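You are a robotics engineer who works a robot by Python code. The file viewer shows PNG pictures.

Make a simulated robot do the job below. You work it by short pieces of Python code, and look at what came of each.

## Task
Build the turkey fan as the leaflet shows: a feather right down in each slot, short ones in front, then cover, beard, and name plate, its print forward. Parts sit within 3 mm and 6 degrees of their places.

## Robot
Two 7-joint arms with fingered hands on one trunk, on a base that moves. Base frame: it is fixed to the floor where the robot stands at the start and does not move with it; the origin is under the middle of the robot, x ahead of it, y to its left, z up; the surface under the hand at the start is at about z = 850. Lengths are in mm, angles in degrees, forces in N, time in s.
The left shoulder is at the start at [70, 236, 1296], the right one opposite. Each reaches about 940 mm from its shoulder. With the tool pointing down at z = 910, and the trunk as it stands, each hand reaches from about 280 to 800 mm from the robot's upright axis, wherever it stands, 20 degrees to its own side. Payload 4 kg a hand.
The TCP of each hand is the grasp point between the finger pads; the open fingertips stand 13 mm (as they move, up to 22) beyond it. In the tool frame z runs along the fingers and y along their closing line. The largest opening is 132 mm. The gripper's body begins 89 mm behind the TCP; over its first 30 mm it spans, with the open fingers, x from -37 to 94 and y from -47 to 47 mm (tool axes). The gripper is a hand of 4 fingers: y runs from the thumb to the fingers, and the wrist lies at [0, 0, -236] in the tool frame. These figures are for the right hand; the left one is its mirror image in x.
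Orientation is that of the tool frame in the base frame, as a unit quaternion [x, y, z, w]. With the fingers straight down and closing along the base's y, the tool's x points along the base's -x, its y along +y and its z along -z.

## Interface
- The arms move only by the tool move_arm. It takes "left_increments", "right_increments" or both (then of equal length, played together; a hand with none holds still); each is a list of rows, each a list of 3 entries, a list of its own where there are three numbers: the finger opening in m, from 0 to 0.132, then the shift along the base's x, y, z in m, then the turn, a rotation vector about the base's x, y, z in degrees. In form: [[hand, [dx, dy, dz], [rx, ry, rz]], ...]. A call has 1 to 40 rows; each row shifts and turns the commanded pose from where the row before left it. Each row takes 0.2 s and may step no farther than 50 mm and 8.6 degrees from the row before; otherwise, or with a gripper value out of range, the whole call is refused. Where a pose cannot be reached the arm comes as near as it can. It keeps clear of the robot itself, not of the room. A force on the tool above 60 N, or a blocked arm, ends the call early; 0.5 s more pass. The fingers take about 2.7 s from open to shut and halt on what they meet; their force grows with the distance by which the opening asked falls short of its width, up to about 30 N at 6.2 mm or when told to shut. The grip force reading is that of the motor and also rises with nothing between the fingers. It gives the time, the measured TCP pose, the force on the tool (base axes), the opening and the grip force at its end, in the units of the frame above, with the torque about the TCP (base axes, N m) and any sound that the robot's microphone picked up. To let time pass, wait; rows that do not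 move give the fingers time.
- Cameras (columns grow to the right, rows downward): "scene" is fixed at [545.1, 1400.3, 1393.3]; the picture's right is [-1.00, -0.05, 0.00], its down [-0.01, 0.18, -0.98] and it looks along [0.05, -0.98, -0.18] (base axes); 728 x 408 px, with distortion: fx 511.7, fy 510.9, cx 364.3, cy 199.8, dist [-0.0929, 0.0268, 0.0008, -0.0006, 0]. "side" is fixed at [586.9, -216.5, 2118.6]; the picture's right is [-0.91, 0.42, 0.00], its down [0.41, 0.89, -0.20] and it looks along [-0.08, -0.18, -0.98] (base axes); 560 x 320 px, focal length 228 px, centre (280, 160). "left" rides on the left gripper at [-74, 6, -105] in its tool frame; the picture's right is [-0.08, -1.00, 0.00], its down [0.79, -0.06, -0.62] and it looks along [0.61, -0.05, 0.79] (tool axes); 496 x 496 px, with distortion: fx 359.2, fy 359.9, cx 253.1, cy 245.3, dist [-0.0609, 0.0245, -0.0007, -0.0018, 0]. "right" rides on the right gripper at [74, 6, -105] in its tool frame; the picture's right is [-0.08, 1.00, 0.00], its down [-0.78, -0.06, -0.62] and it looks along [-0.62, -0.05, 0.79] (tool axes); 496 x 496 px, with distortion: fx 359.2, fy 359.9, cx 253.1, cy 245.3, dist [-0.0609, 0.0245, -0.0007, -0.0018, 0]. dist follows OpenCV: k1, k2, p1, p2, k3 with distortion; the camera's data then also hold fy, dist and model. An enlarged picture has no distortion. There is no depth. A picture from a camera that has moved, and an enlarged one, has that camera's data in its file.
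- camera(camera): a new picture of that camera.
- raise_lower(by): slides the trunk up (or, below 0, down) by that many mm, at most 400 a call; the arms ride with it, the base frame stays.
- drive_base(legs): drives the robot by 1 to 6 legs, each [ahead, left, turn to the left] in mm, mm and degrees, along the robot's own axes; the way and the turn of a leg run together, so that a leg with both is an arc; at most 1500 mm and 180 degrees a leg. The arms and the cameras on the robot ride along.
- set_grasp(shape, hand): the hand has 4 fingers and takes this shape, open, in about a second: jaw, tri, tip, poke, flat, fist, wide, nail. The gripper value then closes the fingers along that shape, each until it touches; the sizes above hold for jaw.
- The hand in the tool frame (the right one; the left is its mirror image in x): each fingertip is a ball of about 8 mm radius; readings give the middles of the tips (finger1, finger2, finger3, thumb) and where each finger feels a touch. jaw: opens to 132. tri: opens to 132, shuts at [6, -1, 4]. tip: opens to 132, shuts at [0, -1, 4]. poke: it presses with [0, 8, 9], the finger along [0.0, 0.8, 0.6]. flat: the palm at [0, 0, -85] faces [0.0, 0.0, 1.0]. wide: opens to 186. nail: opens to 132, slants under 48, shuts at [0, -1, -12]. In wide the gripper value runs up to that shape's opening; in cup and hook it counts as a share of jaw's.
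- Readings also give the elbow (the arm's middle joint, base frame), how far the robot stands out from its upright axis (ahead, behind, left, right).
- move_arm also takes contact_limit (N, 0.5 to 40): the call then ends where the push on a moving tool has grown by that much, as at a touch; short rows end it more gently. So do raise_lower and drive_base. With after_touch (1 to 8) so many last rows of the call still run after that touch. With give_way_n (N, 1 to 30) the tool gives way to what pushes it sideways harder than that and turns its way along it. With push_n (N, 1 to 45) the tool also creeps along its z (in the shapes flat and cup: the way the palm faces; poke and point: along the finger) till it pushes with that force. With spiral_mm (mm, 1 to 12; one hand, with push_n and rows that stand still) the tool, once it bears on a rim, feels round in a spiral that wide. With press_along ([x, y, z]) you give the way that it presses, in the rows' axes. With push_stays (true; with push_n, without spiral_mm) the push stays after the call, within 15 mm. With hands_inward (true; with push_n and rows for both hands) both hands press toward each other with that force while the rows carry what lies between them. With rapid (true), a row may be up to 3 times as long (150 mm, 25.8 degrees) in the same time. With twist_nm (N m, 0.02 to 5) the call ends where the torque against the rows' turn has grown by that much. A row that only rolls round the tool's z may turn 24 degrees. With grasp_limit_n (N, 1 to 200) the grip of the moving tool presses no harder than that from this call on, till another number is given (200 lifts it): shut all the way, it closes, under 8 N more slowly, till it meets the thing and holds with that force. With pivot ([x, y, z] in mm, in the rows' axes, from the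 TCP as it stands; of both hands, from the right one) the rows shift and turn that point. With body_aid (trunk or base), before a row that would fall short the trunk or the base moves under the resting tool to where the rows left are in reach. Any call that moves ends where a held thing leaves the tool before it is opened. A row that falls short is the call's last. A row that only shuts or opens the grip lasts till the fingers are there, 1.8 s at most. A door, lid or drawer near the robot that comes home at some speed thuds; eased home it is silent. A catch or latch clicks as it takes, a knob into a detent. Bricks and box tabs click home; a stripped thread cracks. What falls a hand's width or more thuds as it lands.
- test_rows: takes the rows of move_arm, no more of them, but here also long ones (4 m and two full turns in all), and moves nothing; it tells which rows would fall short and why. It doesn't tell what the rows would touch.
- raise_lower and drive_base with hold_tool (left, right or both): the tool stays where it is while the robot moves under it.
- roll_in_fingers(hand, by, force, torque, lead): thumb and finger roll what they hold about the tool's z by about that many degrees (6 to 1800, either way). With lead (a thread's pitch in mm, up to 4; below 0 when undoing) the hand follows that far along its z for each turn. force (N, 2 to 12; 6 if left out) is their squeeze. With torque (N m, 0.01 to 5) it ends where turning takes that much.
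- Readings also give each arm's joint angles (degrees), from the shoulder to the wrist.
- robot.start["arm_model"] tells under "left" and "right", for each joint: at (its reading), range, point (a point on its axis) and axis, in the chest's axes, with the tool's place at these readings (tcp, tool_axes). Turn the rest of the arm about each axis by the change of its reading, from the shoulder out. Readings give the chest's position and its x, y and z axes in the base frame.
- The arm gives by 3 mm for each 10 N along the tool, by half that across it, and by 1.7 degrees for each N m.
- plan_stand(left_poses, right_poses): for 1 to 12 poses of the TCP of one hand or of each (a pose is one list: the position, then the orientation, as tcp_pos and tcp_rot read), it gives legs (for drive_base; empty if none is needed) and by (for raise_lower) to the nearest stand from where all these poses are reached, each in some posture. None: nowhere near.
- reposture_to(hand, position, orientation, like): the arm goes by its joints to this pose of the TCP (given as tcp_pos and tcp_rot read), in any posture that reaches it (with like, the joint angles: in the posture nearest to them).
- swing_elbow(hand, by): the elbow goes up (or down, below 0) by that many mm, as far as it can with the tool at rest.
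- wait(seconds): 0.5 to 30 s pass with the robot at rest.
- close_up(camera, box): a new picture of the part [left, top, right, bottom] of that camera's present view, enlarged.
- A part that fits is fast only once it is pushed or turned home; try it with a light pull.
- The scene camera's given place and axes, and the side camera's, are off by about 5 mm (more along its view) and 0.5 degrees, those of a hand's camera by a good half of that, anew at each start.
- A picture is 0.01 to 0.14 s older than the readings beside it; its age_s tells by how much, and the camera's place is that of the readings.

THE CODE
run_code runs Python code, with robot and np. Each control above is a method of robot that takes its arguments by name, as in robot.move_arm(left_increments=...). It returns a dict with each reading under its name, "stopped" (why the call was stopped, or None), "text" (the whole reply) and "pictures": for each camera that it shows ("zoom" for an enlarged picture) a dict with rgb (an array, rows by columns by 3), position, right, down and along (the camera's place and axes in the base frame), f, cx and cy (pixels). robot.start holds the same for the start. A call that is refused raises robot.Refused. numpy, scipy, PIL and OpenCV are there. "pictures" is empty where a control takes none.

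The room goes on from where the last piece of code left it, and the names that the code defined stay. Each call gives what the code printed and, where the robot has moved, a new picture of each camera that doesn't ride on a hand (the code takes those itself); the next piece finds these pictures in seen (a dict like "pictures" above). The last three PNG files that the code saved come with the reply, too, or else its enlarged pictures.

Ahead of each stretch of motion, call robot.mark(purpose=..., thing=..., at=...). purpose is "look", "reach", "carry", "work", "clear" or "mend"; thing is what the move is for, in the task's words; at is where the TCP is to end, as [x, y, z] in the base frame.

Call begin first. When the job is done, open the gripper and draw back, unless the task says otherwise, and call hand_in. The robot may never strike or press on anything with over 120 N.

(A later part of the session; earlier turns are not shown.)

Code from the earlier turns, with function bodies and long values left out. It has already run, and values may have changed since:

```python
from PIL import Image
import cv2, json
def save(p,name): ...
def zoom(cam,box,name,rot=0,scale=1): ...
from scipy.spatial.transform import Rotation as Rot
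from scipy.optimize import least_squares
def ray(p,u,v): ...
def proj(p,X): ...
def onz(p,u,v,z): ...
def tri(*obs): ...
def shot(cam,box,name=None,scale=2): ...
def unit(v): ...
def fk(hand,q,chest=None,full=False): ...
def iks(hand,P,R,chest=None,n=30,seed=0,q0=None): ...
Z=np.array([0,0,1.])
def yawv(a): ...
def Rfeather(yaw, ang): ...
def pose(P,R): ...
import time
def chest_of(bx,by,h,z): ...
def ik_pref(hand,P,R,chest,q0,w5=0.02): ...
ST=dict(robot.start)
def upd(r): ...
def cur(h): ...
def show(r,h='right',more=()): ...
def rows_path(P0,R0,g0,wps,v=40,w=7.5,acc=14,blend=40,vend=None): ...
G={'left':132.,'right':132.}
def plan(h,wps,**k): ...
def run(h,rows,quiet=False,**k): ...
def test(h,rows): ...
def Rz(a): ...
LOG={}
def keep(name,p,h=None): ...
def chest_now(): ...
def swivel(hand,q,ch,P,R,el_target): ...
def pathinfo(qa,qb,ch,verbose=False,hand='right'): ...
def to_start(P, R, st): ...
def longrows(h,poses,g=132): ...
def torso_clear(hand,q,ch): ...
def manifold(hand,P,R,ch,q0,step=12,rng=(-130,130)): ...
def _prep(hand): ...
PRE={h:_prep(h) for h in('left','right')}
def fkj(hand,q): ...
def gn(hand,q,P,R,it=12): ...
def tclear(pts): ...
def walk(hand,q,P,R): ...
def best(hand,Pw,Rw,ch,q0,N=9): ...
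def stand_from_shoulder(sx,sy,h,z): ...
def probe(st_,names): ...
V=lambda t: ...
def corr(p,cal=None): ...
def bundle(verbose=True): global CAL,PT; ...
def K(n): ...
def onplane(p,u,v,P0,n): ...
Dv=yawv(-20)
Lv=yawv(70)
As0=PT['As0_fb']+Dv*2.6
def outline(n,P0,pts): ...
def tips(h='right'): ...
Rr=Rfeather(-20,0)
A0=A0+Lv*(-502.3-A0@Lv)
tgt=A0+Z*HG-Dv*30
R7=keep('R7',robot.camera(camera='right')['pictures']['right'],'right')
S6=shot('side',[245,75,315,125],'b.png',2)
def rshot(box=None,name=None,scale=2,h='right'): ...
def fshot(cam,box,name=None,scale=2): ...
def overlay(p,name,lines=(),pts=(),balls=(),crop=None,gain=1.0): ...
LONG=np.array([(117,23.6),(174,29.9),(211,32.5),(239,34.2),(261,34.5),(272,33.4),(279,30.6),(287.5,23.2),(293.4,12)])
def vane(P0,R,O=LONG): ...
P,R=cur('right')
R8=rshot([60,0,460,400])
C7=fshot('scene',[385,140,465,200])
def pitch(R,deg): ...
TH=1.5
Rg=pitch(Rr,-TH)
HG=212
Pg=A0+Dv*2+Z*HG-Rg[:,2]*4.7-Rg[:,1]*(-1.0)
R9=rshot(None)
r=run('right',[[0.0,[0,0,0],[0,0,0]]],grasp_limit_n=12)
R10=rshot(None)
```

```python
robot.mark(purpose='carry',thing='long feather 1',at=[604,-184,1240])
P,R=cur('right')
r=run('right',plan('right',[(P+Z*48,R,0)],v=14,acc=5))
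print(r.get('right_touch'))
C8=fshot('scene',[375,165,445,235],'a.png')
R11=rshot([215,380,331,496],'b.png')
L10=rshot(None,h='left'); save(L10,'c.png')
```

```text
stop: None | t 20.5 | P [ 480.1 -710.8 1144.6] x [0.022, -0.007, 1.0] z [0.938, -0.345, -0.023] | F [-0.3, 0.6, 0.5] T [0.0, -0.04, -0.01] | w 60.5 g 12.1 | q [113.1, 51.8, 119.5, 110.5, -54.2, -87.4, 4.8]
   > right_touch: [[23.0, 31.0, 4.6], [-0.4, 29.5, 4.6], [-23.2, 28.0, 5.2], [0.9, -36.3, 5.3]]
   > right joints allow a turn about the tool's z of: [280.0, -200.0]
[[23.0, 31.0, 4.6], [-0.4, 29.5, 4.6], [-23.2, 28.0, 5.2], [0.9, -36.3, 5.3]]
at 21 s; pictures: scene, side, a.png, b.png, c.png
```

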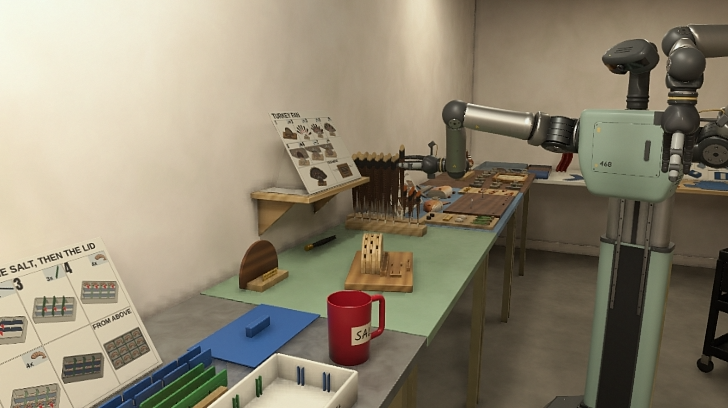

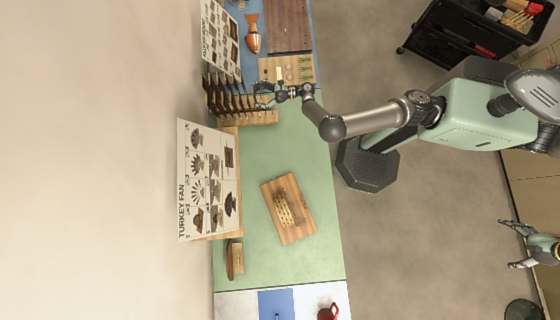

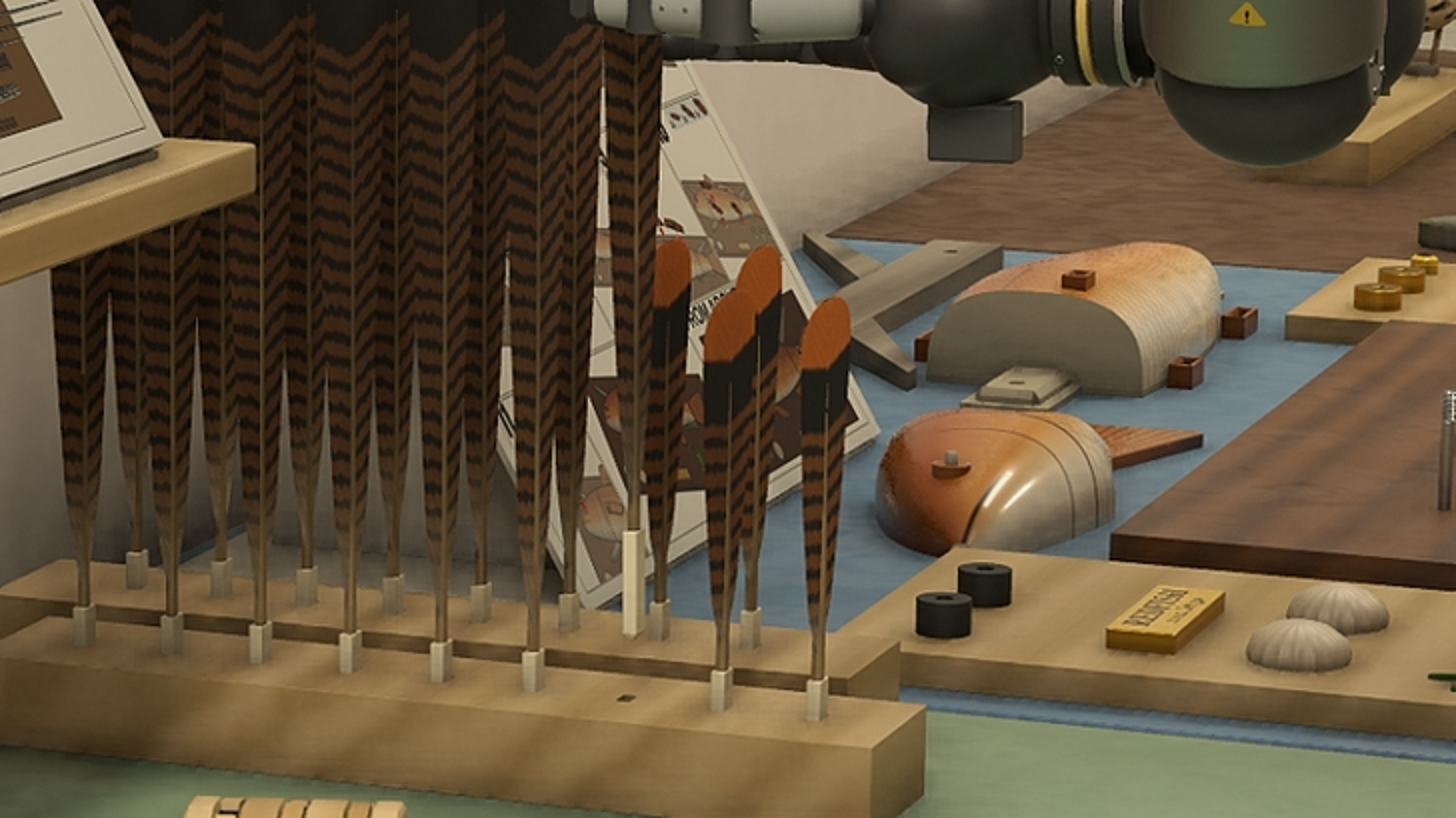

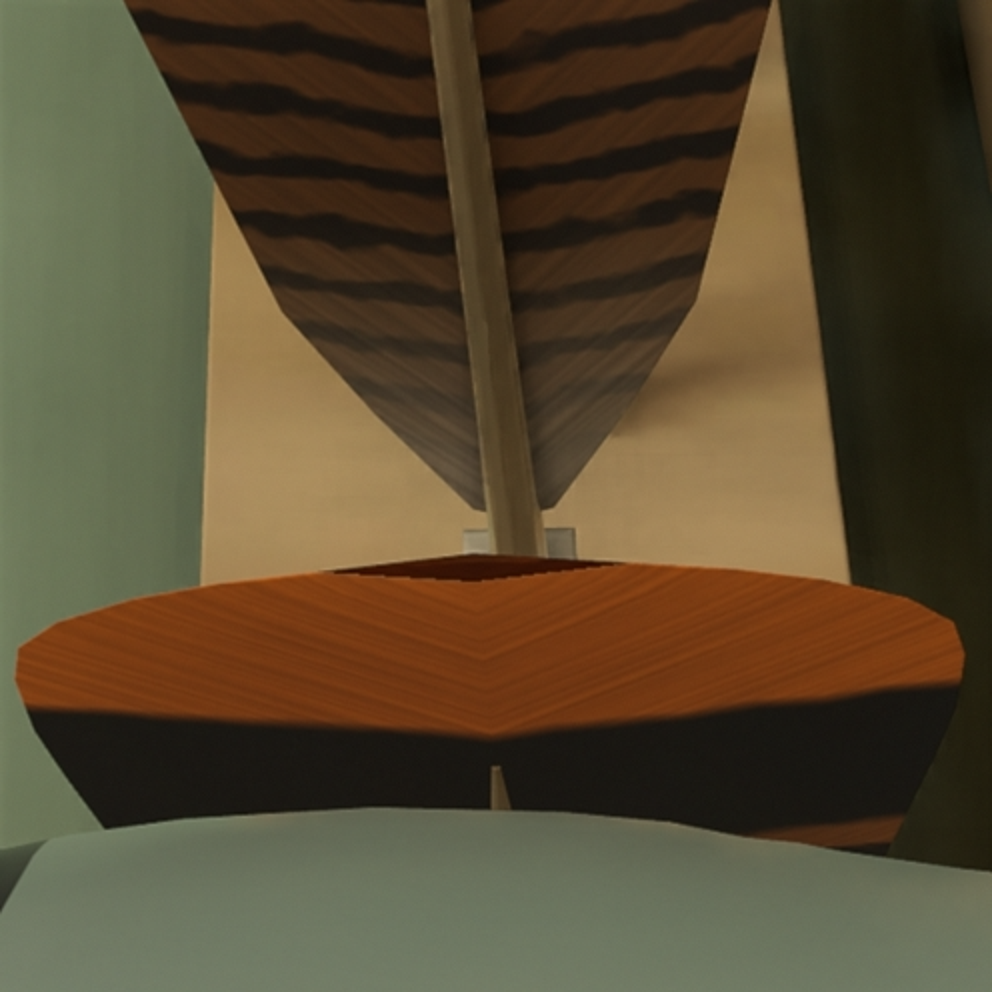

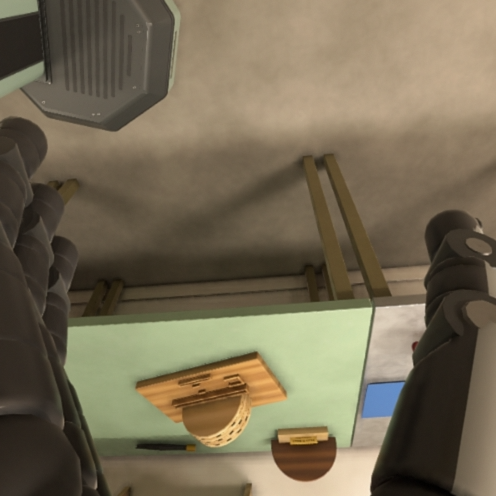

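```python
SL={('r1',3):[('S1',524,462),('C1',556,355),('L4',635,326)],('r1',2):[('S1',516,439),('C1',562,245),('L4',610,505)],('r1',1):[('S1',500,401),('C1',571,157),('L4',565,680)],
('r1',0):[('S1',482,356),('L4',511,820)],('r1',-1):[('S1',464,311)],('r1',-2):[('S1',449,273)],
('r2',2.5):[('S1',547,441),('C1',624,300),('L4',526,392)],('r2',1.5):[('S1',533,409),('C1',631,200),('L4',489,574)],('r2',.5):[('S1',517,368),('L4',439,737)],('r2',-.5):[('S1',498,322)],('r2',-1.5):[('S1',481,280)],
('r3',1.5):[('S1',568,417),('C1',692,254),('L4',409,454)],('r3',.5):[('S1',546,364),('L4',349,689)],('r3',-.5):[('S1',520,303)]}
def slotpt(x,row,k):
    c=x[:3]; Rr_,s12,s3,pit=x[3:7]; a=k*(s3 if row=='r3' else s12); R=Rfeather(-2.55,a)
    return c-R[:,2]*pit*(int(row[1])-1)+R[:,0]*Rr_
def f(x):
    return np.concatenate([proj(K(n),slotpt(x,*k))[0]-[u,v] for k,o in SL.items() for n,u,v in o])
o=least_squares(f,[608,-184,890,86,21,28,18],loss='soft_l1',f_scale=2); print(o.x,np.abs(o.fun).max(),o.fun.std()); print(np.sqrt(np.diag(np.linalg.inv(o.jac.T@o.jac)))*2)
HUB=dict(c=o.x[:3].copy(),yaw=-2.55,R=o.x[3],pit=o.x[6])
print(o.fun.round(0).reshape(-1,2).tolist())
```

```text
[ 608.23 -183.76  892.62   83.12   21.82   29.77   17.98] 2.5870839253485087 1.031970177904532
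[0.18 0.35 1.64 1.4  0.35 0.49 0.16]
[[2.0, -2.0], [-2.0, -1.0], [1.0, -1.0], [-0.0, -2.0], [-2.0, -0.0], [-0.0, -0.0], [1.0, -0.0], [-2.0, 3.0], [-0.0, 1.0], [0.0, 0.0], [-2.0, -0.0], [0.0, 1.0], [0.0, 1.0], [-0.0, -1.0], [-1.0, -0.0], [-0.0, -1.0], [1.0, 1.0], [-1.0, 0.0], [-1.0, 1.0], [0.0, 0.0], [-1.0, 0.0], [0.0, 1.0], [0.0, 1.0], [-1.0, 0.0], [-1.0, -1.0], [1.0, -1.0], [-0.0, 1.0], [-2.0, 2.0], [0.0, 1.0]]
at 21 s; pictures: none, as the robot has not moved
```

```python
HUB.update(s12=21.8,s3=29.8,Ro=85.5)
def slot(row,k):
    a=k*(HUB['s3'] if row==3 else HUB['s12']); R=Rfeather(HUB['yaw'],a)
    return HUB['c']-R[:,2]*HUB['pit']*(row-1)+R[:,0]*HUB['Ro'],R
# feather in the tool: FR (feather axes), FQ (quill end)
Pgm=np.array([481.3,-709.4,1096.0]); Rgm=Rot.from_quat([0.704,-0.124,0.688,0.121]).as_matrix()
Rf0=Rfeather(-20,0.9); Q0=A0+Dv*2+Lv*1.2-Z*26
FR=Rgm.T@Rf0; FQ=Rgm.T@(Q0-Pgm); print(FQ,Rot.from_matrix(FR).as_rotvec(degrees=True))
def tool_for(Q,Rf): R=Rf@FR.T; return Q-R@FQ,R
def feather_now(): P,R=cur('right'); return P+R@FQ,R@FR
def tf(dp,lat,z): return Dv*dp+Lv*lat+Z*z
def simulate(h,rows):
    P,R=cur(h); out=[]
    for g,s,t in rows: P=P+np.array(s)*1000; R=Rot.from_rotvec(t,degrees=True).as_matrix()@R; out.append((P,R))
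    return out
M,Rs=slot(1,0)
Qn,Rn=feather_now(); print(Qn,Qn@Dv,Qn@Lv)
wps=[(*tool_for(tf(700,-430,925),Rfeather(-18,0)),0),(*tool_for(M+Rs[:,0]*40-Rs[:,2]*12-Lv*0+Rs[:,1]*110,Rfeather(-5,0)),0),(*tool_for(M+Rs[:,0]*16-Rs[:,2]*4,Rs),0)]
rows=plan('right',wps,v=40,blend=60); test('right',rows)
for P,R in simulate('right',rows): print((P+R@FQ).round(0),end=' ')
```

```text
[-238.43   -0.84   10.88] [-0.05  1.32 -0.91]
[ 485.41 -712.16  905.98] 699.7073988057953 -503.192404490661
17 rows: every row is in reach
right fingertips at the last pose, as now bent (base frame): [[603.0, -225.0, 1254.0], [603.0, -224.0, 1231.0], [602.0, -221.0, 1208.0], [604.0, -145.0, 1232.0]]
[ 489. -702.  909.] [ 497. -680.  915.] [ 508. -647.  924.] [ 518. -611.  934.] [ 526. -575.  943.] [ 535. -539.  953.] [ 543. -504.  962.] [ 551. -468.  972.] [ 559. -432.  981.] [ 568. -396.  991.] [ 576. -360. 1000.] [ 584. -324. 1009.] [ 591. -287. 1012.] [ 596. -250. 1008.] [ 600. -216. 1001.] [ 603. -194.  996.] [ 604. -184.  994.]
at 21 s; pictures: scene, side
```

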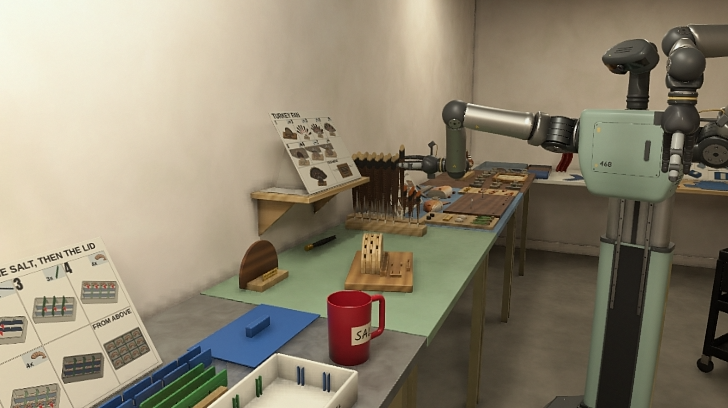

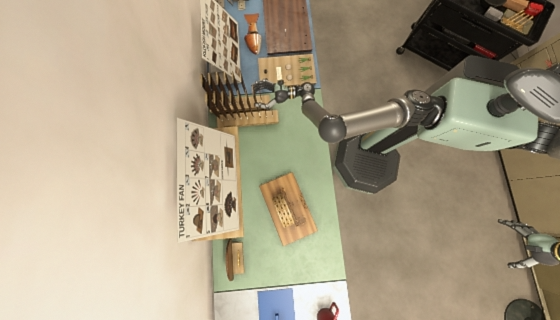

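```python
r=run('right',rows); print(r['right_elbow'])
def hubshots(tag):
    a=LOG[tag+'r']=rshot([226,410,310,494],'a.png')
    Q,_=feather_now(); sp=dict(robot.start['pictures']['scene']); sp['cam']='scene'; u,v=proj(corr(sp),Q)[0]
    b=LOG[tag+'c']=fshot('scene',[int(u-50),int(v-30),int(u+50),int(v+26)],'b.png')
    return a,b
a,b=hubshots('f1a')
LOG['f1a_full']=rshot(None); save(LOG['f1a_full'],'c.png')
```

```text
stop: stopped in row 6 (right hand): the held thing left the tool; the commanded pose is now the measured one | t 22.1 | P [ 516.3 -604.9 1175.2] x [0.021, -0.024, 0.999] z [0.958, -0.287, -0.027] | F [-0.7, 0.1, 0.2] T [0.0, -0.02, 0.03] | w 35.6 g 0.0 | q [116.5, 37.1, 123.6, 119.6, -61.1, -81.7, 9.2]
   > right joints allow a turn about the tool's z of: [320.0, -320.0]
   > stopped in row 6 (right hand): the held thing left the tool; the commanded pose is now the measured one
[304.6, -292.8, 1399.7]
at 23 s; pictures: scene, side, a.png, b.png, c.png
```

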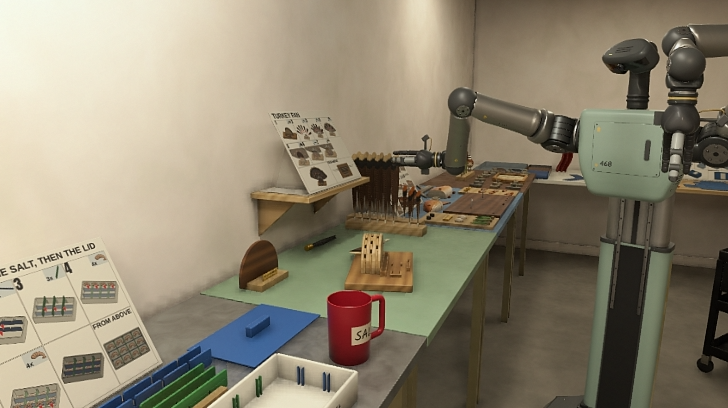

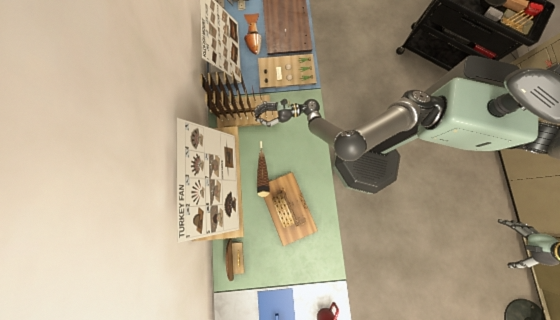

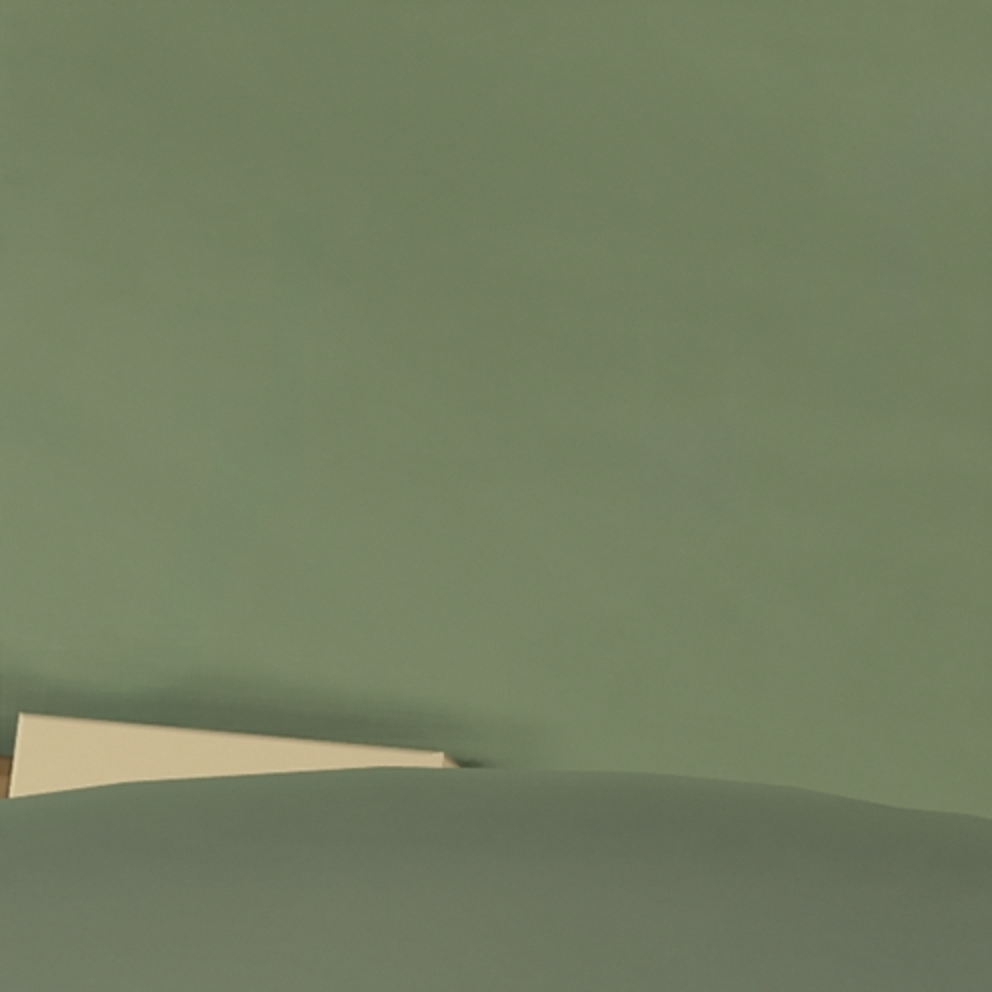

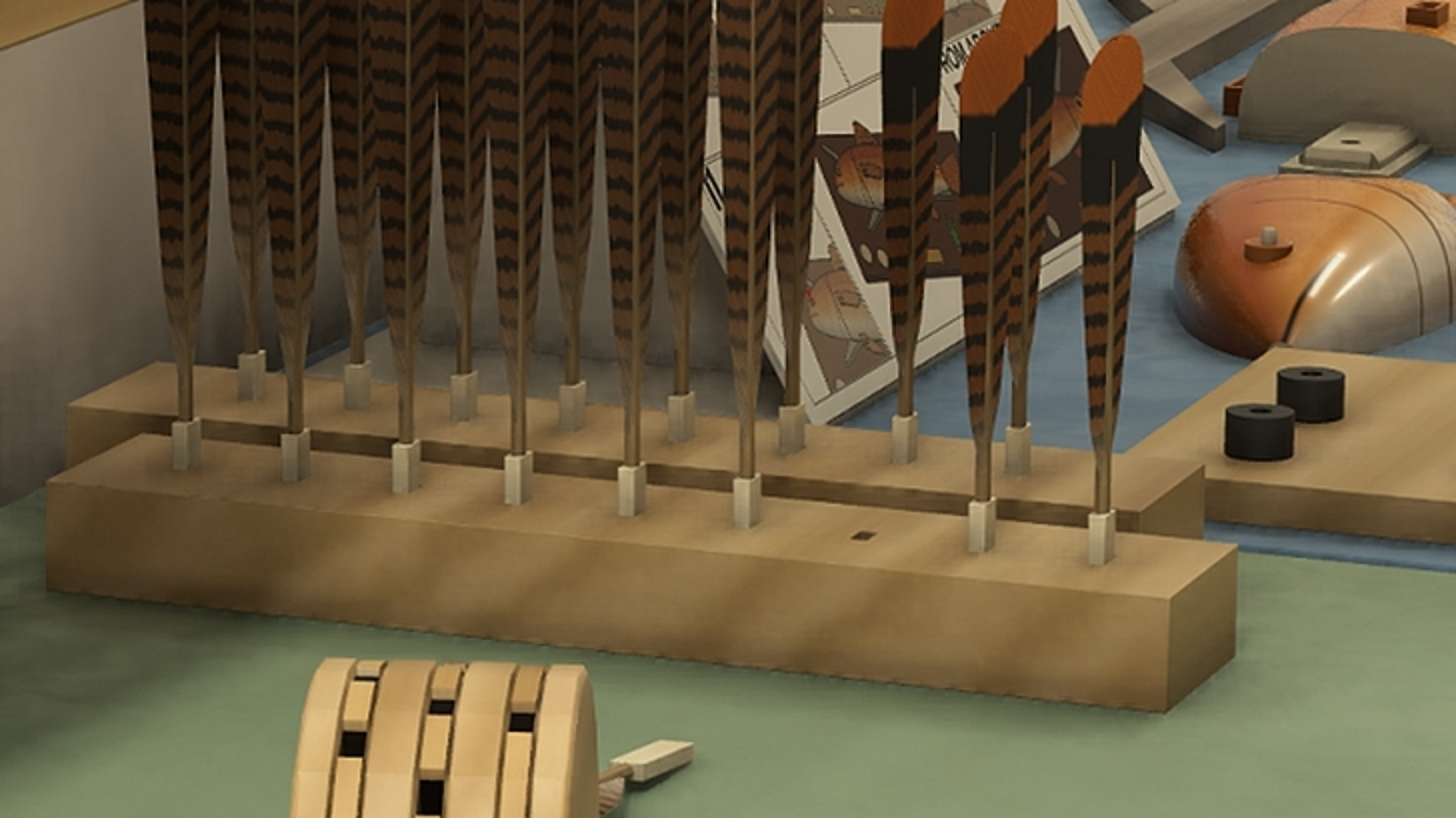

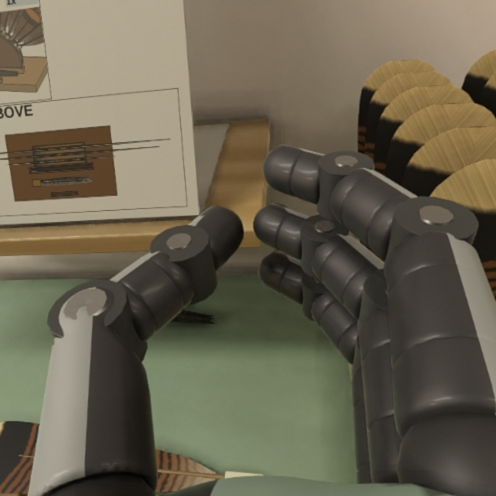

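```python
G['right']=35.6
S8=LOG['S8']=fshot('side',[225,132,325,210],'a.png')
C9=LOG['C9']=fshot('scene',[330,225,420,280],'b.png')
L11=LOG['L11']=rshot([50,345,260,480],'c.png',h='left')
print(tips(),ST['right_grip_width'])
```

```text
[[ 22.9  25.3   4.3]
 [ -0.2  24.1   5.2]
 [-22.8  24.1   4.6]
 [ -0.9 -27.3   3.5]] 35.6
at 23 s; pictures: a.png, b.png, c.png
```

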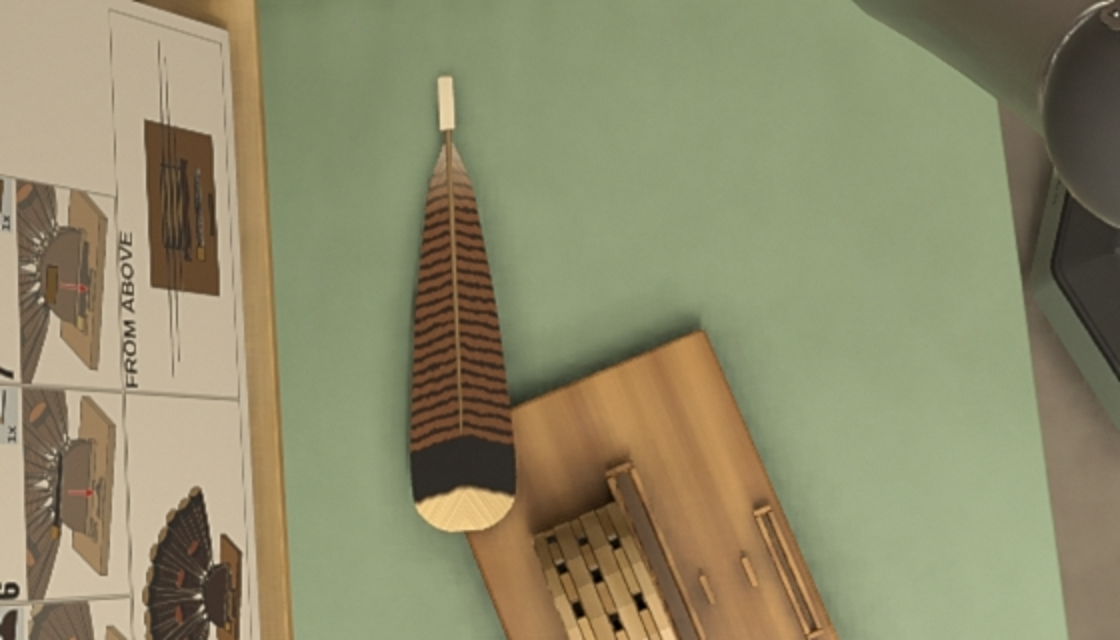

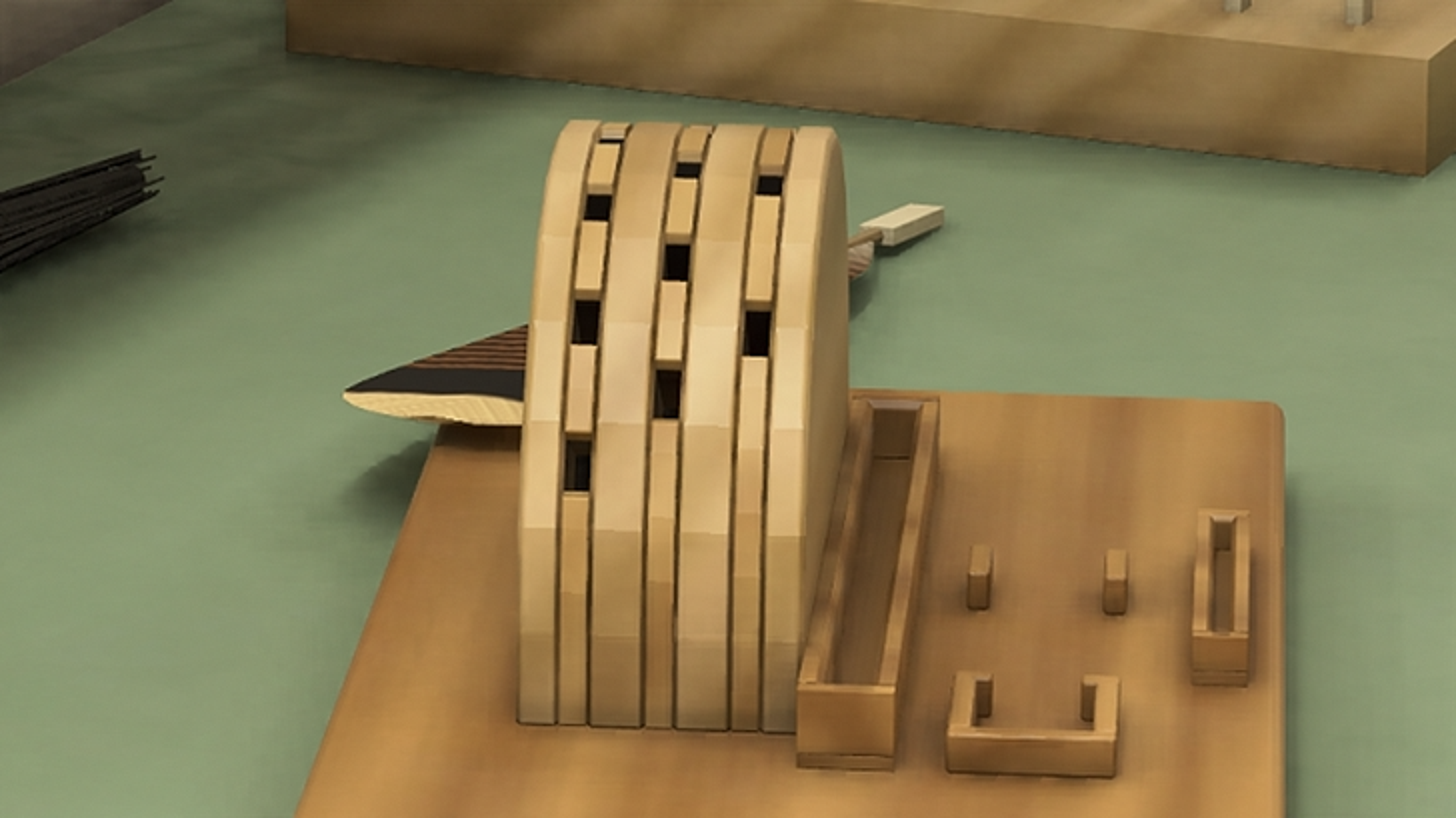

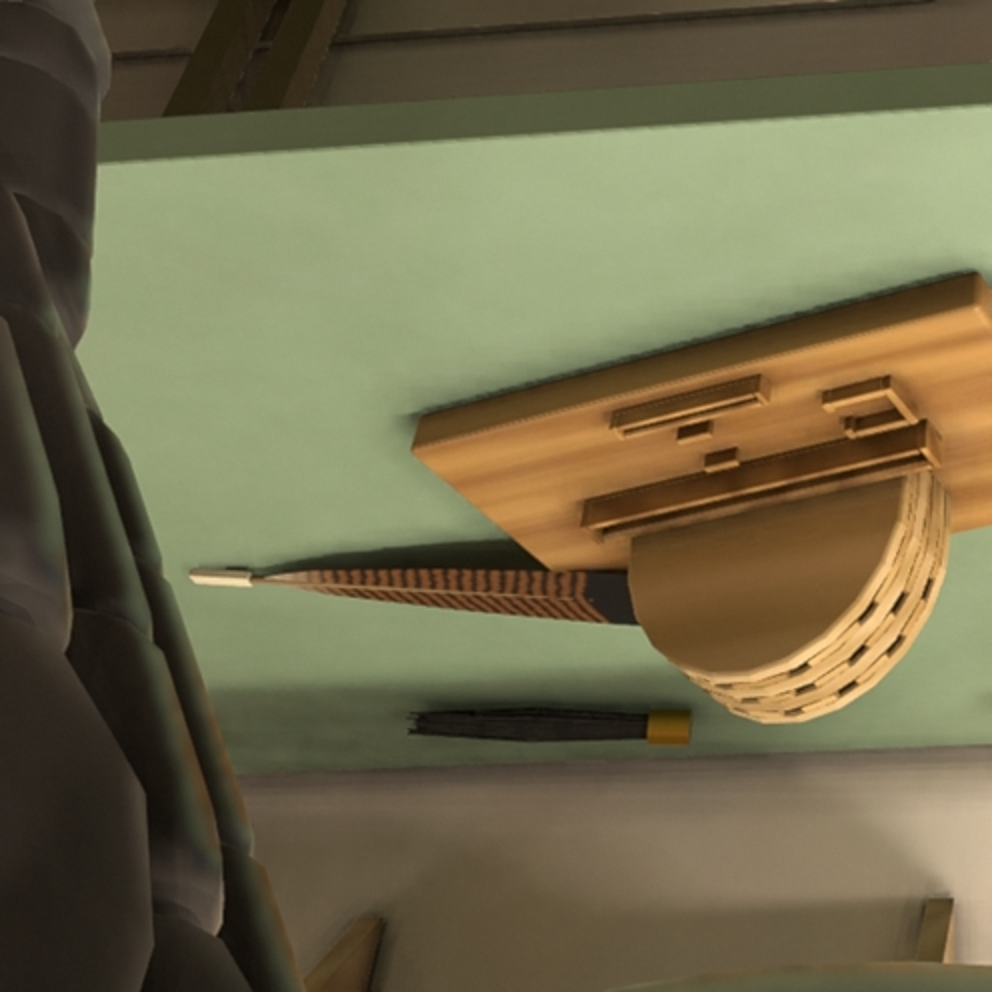

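```python
qe=tri((K('S8'),445,77),(K('L11'),190,576),(K('C9'),933,213)); qt=tri((K('S8'),447,130),(K('L11'),252,579),(K('C9'),877,234)); print(qe,qt)
tp=onz(K('S8'),466,531,879); print(tp,np.linalg.norm(tp-qe[0]),np.degrees(np.arctan2(*(tp-qe[0])[[1,0]])))
print('leaflet BR',tri((K('S8'),229,41),(K('C5'),1029,449)))
def toppose(Q,Rf,gam,sc=287.,rad=18.):
    g=np.radians(gam); u=np.cos(g)*Rf[:,0]+np.sin(g)*Rf[:,1]; zt=-u; yt=-Rf[:,2]; R=np.stack([np.cross(yt,zt),yt,zt],1)
    return Q+Rf[:,0]*sc+u*rad-zt*4.5+yt*1.0,R
def rackQ(name):
    i=int(name[1]); return (tf(700.3+36.1*i,-502.3,883.4) if name[0]=='A' else tf(756+36.1*i,-600.5,883.4))-Z*26
def hubpose(row,k,gam,out=10):
    M,Rs=slot(row,k); return toppose(M+Rs[:,0]*out,Rs,gam)
def probe2(st_,poses,dz=0):
    bx,by,h=ST['robot x, y, heading']; out=[]
    for P,R in poses:
        Rm=Rz(h-st_[2]); out.append((Rm@(np.array(P)-[st_[0],st_[1],0])+[bx,by,-(st_[3]-ST['chest position'][2])],Rm@R))
    r=robot.test_rows(right_increments=longrows('right',out))
    t=r['text'].split('\n')[0]
    for a,b in [('right hand would fall short','SHORT'),('with body_aid the robot looks for a place from which the rows are in reach',''),('(1 is at the shoulder)',''),('another posture of the arm reaches the last pose','alt posture')]: t=t.replace(a,b)
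    return t
az=np.degrees(np.arctan2(*(tp-qe[0])[[1,0]])); xd=yawv(az); Rpick=np.stack([xd,np.cross(-Z,xd),-Z],1); Ppick=qe[0]+xd*33; Ppick[2]=858
M,Rs=slot(1,0); front0=(M+Z*45,Rs); front0b=(M+Z*10,Rs)
def rk(n,g,up=0): P,R=toppose(rackQ(n),Rr,g); return P+Z*up,R
for s_ in [(-30,-330,50,1150),(100,-330,50,1200),(200,-335,50,1296),(200,-335,70,1296),(200,-335,35,1400),(230,-335,50,1400)]:
    st_=stand_from_shoulder(*s_); print(s_)
    print('   pick',probe2(st_,[(Ppick+Z*150,Rpick),(Ppick,Rpick),(Ppick+Z*120,Rpick),front0,front0b]))
    if s_[0]>150:
        print('   left',probe2(st_,[rk('A1',45,50),rk('A1',45),hubpose(1,0,0),hubpose(1,3,55),hubpose(2,2.5,35)]))
        print('   rght',probe2(st_,[rk('B0',-30,50),rk('B5',-20),rk('A6',0,40),hubpose(1,-3,-35),hubpose(1,-3,-35,-26)]))
```

```text
(array([ 536.52, -588.3 ,  849.89]), [0.9, 1.9, 1.8]) (array([ 551.52, -551.15,  853.55]), [0.8, 2.5, 2.2])
[ 653.46 -292.29  879.  ] 319.6055957180065 68.44387673104613
leaflet BR (array([ 648.3 , -584.85, 1106.02]), [1.4, 1.4])
(-30, -330, 50, 1150)
   pick SHORT: row 1, 2, 3, 4 (row 1: joint 6 at its end ; short by 24.0 mm and 52.0 degrees; alt posture; )
(100, -330, 50, 1200)
   pick SHORT: row 1, 2, 3, 4, 5 (row 1: joint 6 at its end ; short by 69.0 mm and 63.0 degrees; alt posture; )
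(200, -335, 50, 1296)
   pick SHORT: row 1, 2, 3, 4, 5 (row 1: joint 6 at its end ; short by 149.0 mm and 66.0 degrees; alt posture; )
   left SHORT: row 1, 2, 3, 4, 5 (row 1: joint 1, 5 at its end ; short by 78.0 mm and 43.0 degrees; the last pose is in reach with the trunk moved by 100.0 mm; )
   rght SHORT: row 2, 3, 4 (row 2: joint 1 at its end ; short by 19.0 mm and 1.0 degrees; alt posture; )
(200, -335, 70, 1296)
   pick SHORT: row 1, 2, 3, 4, 5 (row 1: joint 6 at its end ; short by 208.0 mm and 64.0 degrees; alt posture; )
   left SHORT: row 1, 2, 3, 4, 5 (row 1: joint 1, 5 at its end ; short by 164.0 mm and 56.0 degrees; the last pose is in reach with the trunk moved by 100.0 mm; )
   rght SHORT: row 2, 3, 4 (row 2: joint 1 at its end ; short by 105.0 mm and 6.0 degrees; alt posture; )
(200, -335, 35, 1400)
   pick SHORT: row 1, 2, 3, 4, 5 (row 1: joint 6 at its end ; short by 142.0 mm and 52.0 degrees; alt posture; )
   left SHORT: row 1, 2, 3, 4, 5 (row 1: joint 1, 5 at its end ; short by 29.0 mm and 27.0 degrees; alt posture; )
   rght every row is in reach
(230, -335, 50, 1400)
   pick SHORT: row 1, 2, 3, 4, 5 (row 1: joint 6 at its end ; short by 178.0 mm and 58.0 degrees; alt posture; )
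   left SHORT: row 1, 2, 3, 4, 5 (row 1: joint 1, 5 at its end ; short by 79.0 mm and 39.0 degrees; the last pose is in reach with the trunk moved by 50.0 mm; )
   rght SHORT: row 3 (row 3: joint 1 at its end ; short by 51.0 mm and 11.0 degrees; alt posture; )
at 23 s; pictures: scene, side
```

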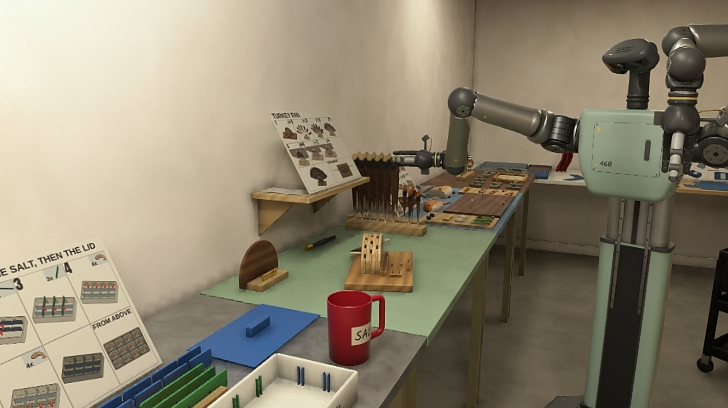

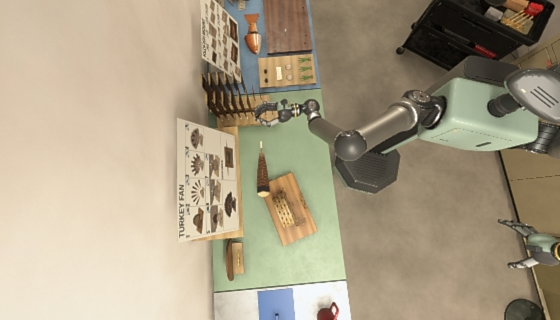

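```python
def swang(hand,pts):
    ax=unit(pts[5]-pts[1]); dn=unit(-Z-ax*(-Z@ax)); sd=np.cross(ax,dn)*(1 if hand=='right' else -1); e=pts[3]-pts[1]
    return np.degrees(np.arctan2(e@sd,e@dn))
def allsol(hand,Pw,Rw,ch,n=10,minm=4,seed=0):
    P=ch[1].T@(np.array(Pw,float)-ch[0]); R=ch[1].T@Rw; lim=PRE[hand][7]; rng=np.random.default_rng(seed); sols=[]; seen_=[]
    wrap=lambda q:(q-lim.mean(1)+180)%360-180+lim.mean(1)
    for k in range(n):
        q,e,pts,J=gn(hand,lim.mean(1)+(lim[:,1]-lim[:,0])/2*rng.uniform(-.8,.8,7),P,R,40)
        if e>1: continue
        q=wrap(q)
        if q[3]<0 or (seen_ and np.abs((np.array(seen_)-q+180)%360-180).max(1).min()<14): continue
        prev=None; q0_=q.copy()
        for i in range(110):
            nv=np.linalg.svd(J)[2][-1]
            if prev is not None and nv@prev<0: nv=-nv
            prev=nv; q,e,pts,J=gn(hand,q+nv*12,P,R,5)
            if e>1: break
            q=wrap(q); seen_.append(q); m=np.minimum(q-lim[:,0],lim[:,1]-q).min()
            if m>minm:
                c=tclear(pts)
                if c>20: sols.append((swang(hand,pts),q.copy(),m,c,ch[1]@pts[3]+ch[0]))
            if i>10 and np.abs((q-q0_+180)%360-180).max()<9: break
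    return sols
def arcs(sols):
    out=[]; 
    for s in sols:
        if out and np.abs(out[-1][-1][1]-s[1]).max()<20: out[-1].append(s)
        else: out.append([s])
    return ' | '.join('%d..%d m%d %s'%(a[0][0],a[-1][0],max(x[2] for x in a),max(a,key=lambda x:x[2])[1].round(0).astype(int).tolist()) for a in out)
chn=chest_now(); q=np.array(ST['right_joint angles']); print('now',swang('right',fkj('right',q)[2]))
KP={'pick':(Ppick,Rpick),'front0':front0b,'A1+45':rk('A1',45),'A6':rk('A6',0),'B0-30':rk('B0',-30),'B5-20':rk('B5',-20),'h0':hubpose(1,0,0),'h-65':hubpose(1,-3,-35),'h+55':hubpose(2,2.5,35),'h+33':hubpose(2,1.5,15)}
for s_ in [(200,-335,30,1420),(100,-330,30,1296)]:
    c_=chest_of(*stand_from_shoulder(*s_)); print(s_)
    for k,(P,R) in KP.items(): print('  ',k,arcs(allsol('right',P,R,c_)))
```

```text
now 128.80166997626677
(200, -335, 30, 1420)
   pick 118..84 m21 [71, 20, 124, 88, 62, -16, -147] | -88..-162 m24 [-41, 71, 11, 89, -58, -13, 128] | 136..136 m7 [87, 32, 140, 91, 42, -3, -162] | -141..-141 m29 [-9, 90, -44, 92, -37, -2, 143] | -12..12 m17 [1, 4, 61, 94, 5, -98, -14]
   front0 9..-18 m26 [-19, 3, -22, 98, 55, 9, 96]
   A1+45 -157..-129 m29 [52, 117, -100, 60, -47, 80, -79]
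   A6 -176..-120 m29 [133, 65, 117, 36, 52, 62, 20] | -24..-102 m11 [53, 75, 47, 14, -67, -102, -142] | 84..32 m11 [63, 66, 11, 16, 67, -104, 98] | 162..-139 m31 [-33, 116, -38, 46, -33, 63, -50]
   B0-30 98..82 m20 [91, 32, 87, 93, 63, 8, 12] | 178..110 m47 [114, 33, 98, 97, 35, 19, -2] | 154..-136 m21 [10, 125, -62, 93, -60, 9, -52]
   B5-20 -104..160 m27 [118, 65, 120, 30, 33, 61, 8] | -61..-132 m12 [48, 77, 21, 17, -45, -88, -160] | 80..-20 m21 [44, 67, 22, 26, 39, -93, 125]
   h0 -129..-129 m7 [145, 42, -136, 106, -77, 35, -6] | -137..-131 m7 [-33, 139, 41, 106, -74, 37, -5]
   h-65 -169..156 m28 [142, 53, 118, 90, 50, 40, -14] | -111..155 m37 [46, 110, -80, 91, -46, 41, -65] | -104..-104 m5 [105, 109, -111, 84, -79, 26, -81]
   h+55 
   h+33 
(100, -330, 30, 1296)
   pick 131..107 m21 [97, 26, 120, 85, 57, 9, -150] | -109..-120 m16 [-44, 89, 22, 82, -67, 2, 133] | 151..144 m13 [106, 31, 129, 87, 43, 16, -159] | -121..-170 m29 [-25, 100, -12, 85, -53, 11, 142] | -120..-121 m18 [73, 91, -97, 83, -66, 3, 134]
   front0 -2..-40 m32 [-8, 9, -17, 111, 52, -12, 86] | -124..-124 m4 [85, 44, -133, 112, -33, -110, -103]
   A1+45 -167..-102 m21 [32, 116, -83, 49, 1, 94, -26] | 178..178 m7 [0, 109, -63, 32, -53, 108, -80]
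   A6 
   B0-30 179..106 m43 [127, 32, 93, 76, 36, 44, 3] | -172..102 m43 [125, 32, 91, 75, 41, 43, 6]
   B5-20 
   h0 167..165 m7 [144, -1, 139, 67, 76, 66, 73]
   h-65 -177..-159 m19 [150, 53, 123, 70, 57, 59, 10] | -127..179 m32 [-1, 114, -33, 73, -47, 61, -61] | -159..-177 m20 [150, 53, 123, 70, 58, 59, 10]
   h+55 
   h+33
at 23 s; pictures: none, as the robot has not moved
```

```python
def follow(hand,q,poses,ch,gain=0.5,step=35):
    """local IK with limit avoidance; returns list of (q,err,margin,clear,elbow)"""
    lim=PRE[hand][7]; mid=lim.mean(1); half=(lim[:,1]-lim[:,0])/2; q=np.array(q,float); out=[]
    for Pw,Rw in poses:
        P=ch[1].T@(np.array(Pw,float)-ch[0]); R=ch[1].T@Rw; p0,r0,_,_=fkj(hand,q); rv=Rot.from_matrix(R@r0.T).as_rotvec()
        n=int(max(np.linalg.norm(P-p0)/step,np.linalg.norm(rv)/0.12))+1; worst=0; mm=99; cl=999
        for i in list(range(1,n+1))+[n,n]:
            Pi=p0+(P-p0)*i/n; Ri=Rot.from_rotvec(rv*i/n).as_matrix()@r0
            for it in range(3):
                p,r,pts,J=fkj(hand,q); E=Ri@r.T; e=np.r_[Pi-p,150*np.array([E[2,1]-E[1,2],E[0,2]-E[2,0],E[1,0]-E[0,1]])]
                m=np.minimum(q-lim[:,0],lim[:,1]-q); g=-np.sign(q-mid)*np.exp(-m/12); g[3]=0
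                Jp=J.T@np.linalg.inv(J@J.T+np.eye(6)*30); dq=np.degrees(Jp@e)+(np.eye(7)-Jp@J)@g*12*gain
                q=np.clip(q+dq*min(1,20/np.abs(dq).max()),lim[:,0],lim[:,1])
            p,r,pts,J=fkj(hand,q); er=np.linalg.norm(Pi-p)+Rot.from_matrix(Ri@r.T).magnitude()*300; worst=max(worst,er)
            m=np.minimum(q-lim[:,0],lim[:,1]-q); m[3]=min(lim[3,1]-q[3],q[3]-12); mm=min(mm,m.min()); cl=min(cl,tclear(pts))
        out.append((q.copy(),worst,mm,cl,ch[1]@pts[3]+ch[0],m.min()))
    return out
def score(o): return min(min(x[2],(x[3]-15)/1.5) if x[1]<4 else -x[1]/10 for x in o)
def settle(hand,P,R,ch,q0):
    o=follow(hand,q0,[(P,R)]*4,ch,gain=1,step=80); x=o[-1]; return (min(x[5],(x[3]-15)/1.5) if x[1]<3 else -9),x[0]
qseed=np.array([127,32,93,76,36,44,3.])
KP2={'A1+45':rk('A1',45),'A1+20':rk('A1',20),'A3+20':rk('A3',20),'A4+35':rk('A4',35),'A6':rk('A6',0),'B0-30':rk('B0',-30),'B2':rk('B2',0),'B5-20':rk('B5',-20),'B5':rk('B5',0),
'h-65':hubpose(1,-3,-30),'h-44':hubpose(1,-2,-10),'h-22':hubpose(1,-1,0),'h-11':hubpose(2,-.5,15),'h+11':hubpose(2,.5,35),'h+22':hubpose(1,1,45),'h+33':hubpose(2,1.5,35),'h+55':hubpose(2,2.5,35),'h+65':hubpose(1,3,45)}
print(' '*22,' '.join('%5s'%k for k in KP2)); t0=time.time()
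for sx,sy,h in [(sx,sy,h) for sy in (-550,-420,-250,-50,150) for sx in (100,200) for h in (30,60)]:
    c_=chest_of(*stand_from_shoulder(sx,sy,h,1455))
    print('%22s'%str((sx,sy,h)),' '.join('%5d'%settle('right',P,R,c_,qseed)[0] for P,R in KP2.values()))
print(time.time()-t0)
```

```text
A1+45 A1+20 A3+20 A4+35    A6 B0-30    B2 B5-20    B5  h-65  h-44  h-22  h-11  h+11  h+22  h+33  h+55  h+65
       (100, -550, 30)    17    31    27    20    18    17    31    22    11     8    11     0    -6   -13     1    -9    -9    -9
       (100, -550, 60)    -9    19    17    -9    26    40    26    38    -9    29    25    23    20    16    11    -9    -9    -9
       (200, -550, 30)    14    23    29    21    28    12    38    33    32    10    14   -13   -22    -9    -9    -9    -9    -9
       (200, -550, 60)    -9    18    17    -9    30    21    28    40    23    27    24    14     8     0     3    -9    -9    -9
       (100, -420, 30)    -9    25    26     9    -9    36    32    -9    -9     5    14    14     7    -7    -8    -9    -9    -9
       (100, -420, 60)    -9     3    -9    -9    -9    48    -9    -9    -9    13    17    23    23    19    17    -9    -9    -9
       (200, -420, 30)    -9    23    23     6    30    33    33    32    27    17    24     4    -2   -24    -9    -9    -9    -9
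       (200, -420, 60)    -9     3    -9    -9    17    34    11    28    -9    14    17    22    18     6     5     2    -9    -9
       (100, -250, 30)    -9    -9    -9    -9    -9    37    -9    -9    -9    -9    18    22    20    10     4   -12    -9    -9
       (100, -250, 60)    -9    -9    -9    -9    -9    34    -9    -9    -9    -9    -9    14    15    22    24    18    -9    -9
       (200, -250, 30)    -9    -9     8    -9    -9    45     5    -9    -9    24    19    23    18     0    -7    -9    -9    -9
       (200, -250, 60)    -9    -9    -9    -9    -9    40    -9    -9    -9    -9    -9    16    16    19    18     0    10    -9
        (100, -50, 30)    -9    -9    -9    -9    -9    -9    -9    -9    -9    -9    -9    16    15    23    17     0   -13    -6
        (100, -50, 60)    -9    -9    -9    -9    -9    -9    -9    -9    -9    -9    -9    -9    -9    12    18    28    19    19
        (200, -50, 30)    -9    -9    -9    -9    -9    -9    -9    -9    -9    -9    12    15    14    20    18   -10    -9    -9
        (200, -50, 60)    -9    -9    -9    -9    -9    -9    -9    -9    -9    -9    -9    -9     0    14    19    13     1     6
        (100, 150, 30)    -9    -9    -9    -9    -9    -9    -9    -9    -9    -9    -9    -9    -9    12    22    24    -1     0
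        (100, 150, 60)    -9    -9    -9    -9    -9    -9    -9    -9    -9    -9    -9    -9    -9    -9    -9    28    29    25
        (200, 150, 30)    -9    -9    -9    -9    -9    -9    -9    -9    -9    -9    -9     7    -9    12    19    14   -10   -10
        (200, 150, 60)    -9    -9    -9    -9    -9    -9    -9    -9    -9    -9    -9    -9    -9    -9     6    28    17    18
28.91681718826294
at 23 s; pictures: none, as the robot has not moved
```

```python
qn=np.array(ST['right_joint angles']); Pn,Rn=cur('right')
def front(row,k,out,pit=0):
    M,Rs=slot(row,k); return M+Rs[:,0]*out,pitch(Rs,-pit)
def ride(P,R,s_):
    st_=stand_from_shoulder(*s_); bx,by,h=ST['robot x, y, heading']; Rm=Rz(st_[2]-h)
    return Rm@(P-[bx,by,0])+[st_[0],st_[1],s_[3]-ST['chest position'][2]],Rm@R
Rdown0=pitch(Rn,-80)
res=[]
for s_ in [(sx,sy,h,z) for sx,sy in [(-30,-330),(30,-330),(30,-450),(100,-450),(100,-550),(30,-550)] for h in (50,70,90) for z in (1150,1296,1420)]:
    c_=chest_of(*stand_from_shoulder(*s_)); Rmid=Rz(s_[2]-50)@Rdown0
    o=follow('right',qn,[(Ppick+Z*200,Rmid),(Ppick+Z*120,Rpick),(Ppick,Rpick),(Ppick+Z*80,Rpick),front(1,0,50),front(1,0,10)],c_)
    res.append((round(score(o[1:]),1),s_,[round(x[2]) if x[1]<4 else -9 for x in o],o[2][0].round(0).tolist(),o[-1][0].round(0).tolist(),o[-1][4].round(0).tolist()))
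res.sort(key=lambda x:-x[0])
for x in res[:12]: print(x)
```

```text
(np.float64(8.3), (-30, -330, 90, 1420), [6, 8, 10, 20, 20, 24], [-28.0, 45.0, 120.0, 22.0, -17.0, -72.0, 17.0], [39.0, 11.0, 122.0, 69.0, -30.0, 9.0, 40.0], [61.0, -132.0, 1148.0])
(np.float64(2.2), (-30, -330, 70, 1420), [9, 9, 9, 19, 18, 20], [-7.0, 52.0, 91.0, 21.0, -19.0, -72.0, 19.0], [41.0, -2.0, 108.0, 69.0, -31.0, 9.0, 39.0], [64.0, -130.0, 1150.0])
(np.float64(1.6), (30, -330, 70, 1420), [2, 3, 13, 14, 11, 17], [-6.0, 33.0, 97.0, 53.0, -26.0, -86.0, 21.0], [50.0, -6.0, 127.0, 78.0, -48.0, 1.0, 31.0], [109.0, -86.0, 1184.0])
(np.float64(0.3), (30, -450, 90, 1420), [-9, 0, 9, 11, 13, 21], [-7.0, 24.0, 107.0, 66.0, -23.0, -91.0, 29.0], [41.0, -0.0, 106.0, 69.0, -15.0, 23.0, 43.0], [59.0, -227.0, 1153.0])
(np.float64(0.3), (30, -550, 90, 1420), [-9, 0, 8, 10, 13, 31], [-1.0, 23.0, 95.0, 69.0, -20.0, -92.0, 37.0], [34.0, 10.0, 63.0, 44.0, 34.0, 32.0, 80.0], [117.0, -350.0, 1148.0])
(np.float64(-0.8), (-30, -330, 90, 1296), [-9, -9, 4, 5, 5, 16], [-20.0, 40.0, 122.0, 55.0, -15.0, -99.0, 12.0], [62.0, 14.0, 129.0, 91.0, -38.0, -13.0, 28.0], [79.0, -47.0, 1123.0])
(np.float64(-1.0), (-30, -330, 70, 1296), [-9, -9, 4, 5, 5, 18], [-2.0, 45.0, 98.0, 54.0, -22.0, -99.0, 18.0], [60.0, -5.0, 117.0, 91.0, -35.0, -11.0, 31.0], [70.0, -51.0, 1112.0])
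(np.float64(-1.1), (100, -450, 90, 1420), [-9, -9, 5, 6, 9, 17], [-2.0, 12.0, 109.0, 84.0, -21.0, -96.0, 23.0], [52.0, -6.0, 125.0, 77.0, -35.0, 18.0, 31.0], [89.0, -186.0, 1192.0])
(np.float64(-5.0), (30, -330, 90, 1420), [0, 1, 13, 15, -9, 13], [-17.0, 29.0, 120.0, 54.0, -21.0, -87.0, 17.0], [45.0, 5.0, 130.0, 79.0, -39.0, 6.0, 38.0], [82.0, -100.0, 1163.0])
(np.float64(-7.8), (30, -550, 70, 1420), [-9, 0, 8, 10, 13, 19], [7.0, 21.0, 72.0, 70.0, -13.0, -92.0, 31.0], [35.0, -2.0, 47.0, 44.0, 34.0, 32.0, 80.0], [116.0, -350.0, 1148.0])
(np.float64(-7.9), (30, -330, 70, 1296), [-9, -9, 2, -9, -9, 10], [-1.0, 33.0, 99.0, 74.0, -15.0, -107.0, 8.0], [70.0, -7.0, 133.0, 100.0, -51.0, -17.0, 28.0], [124.0, -23.0, 1160.0])
(np.float64(-9.2), (100, -550, 90, 1420), [-9, -9, 4, 5, 9, 22], [1.0, 10.0, 96.0, 86.0, -20.0, -97.0, 35.0], [28.0, -0.0, 54.0, 57.0, 43.0, 27.0, 84.0], [125.0, -370.0, 1123.0])
at 23 s; pictures: none, as the robot has not moved
```

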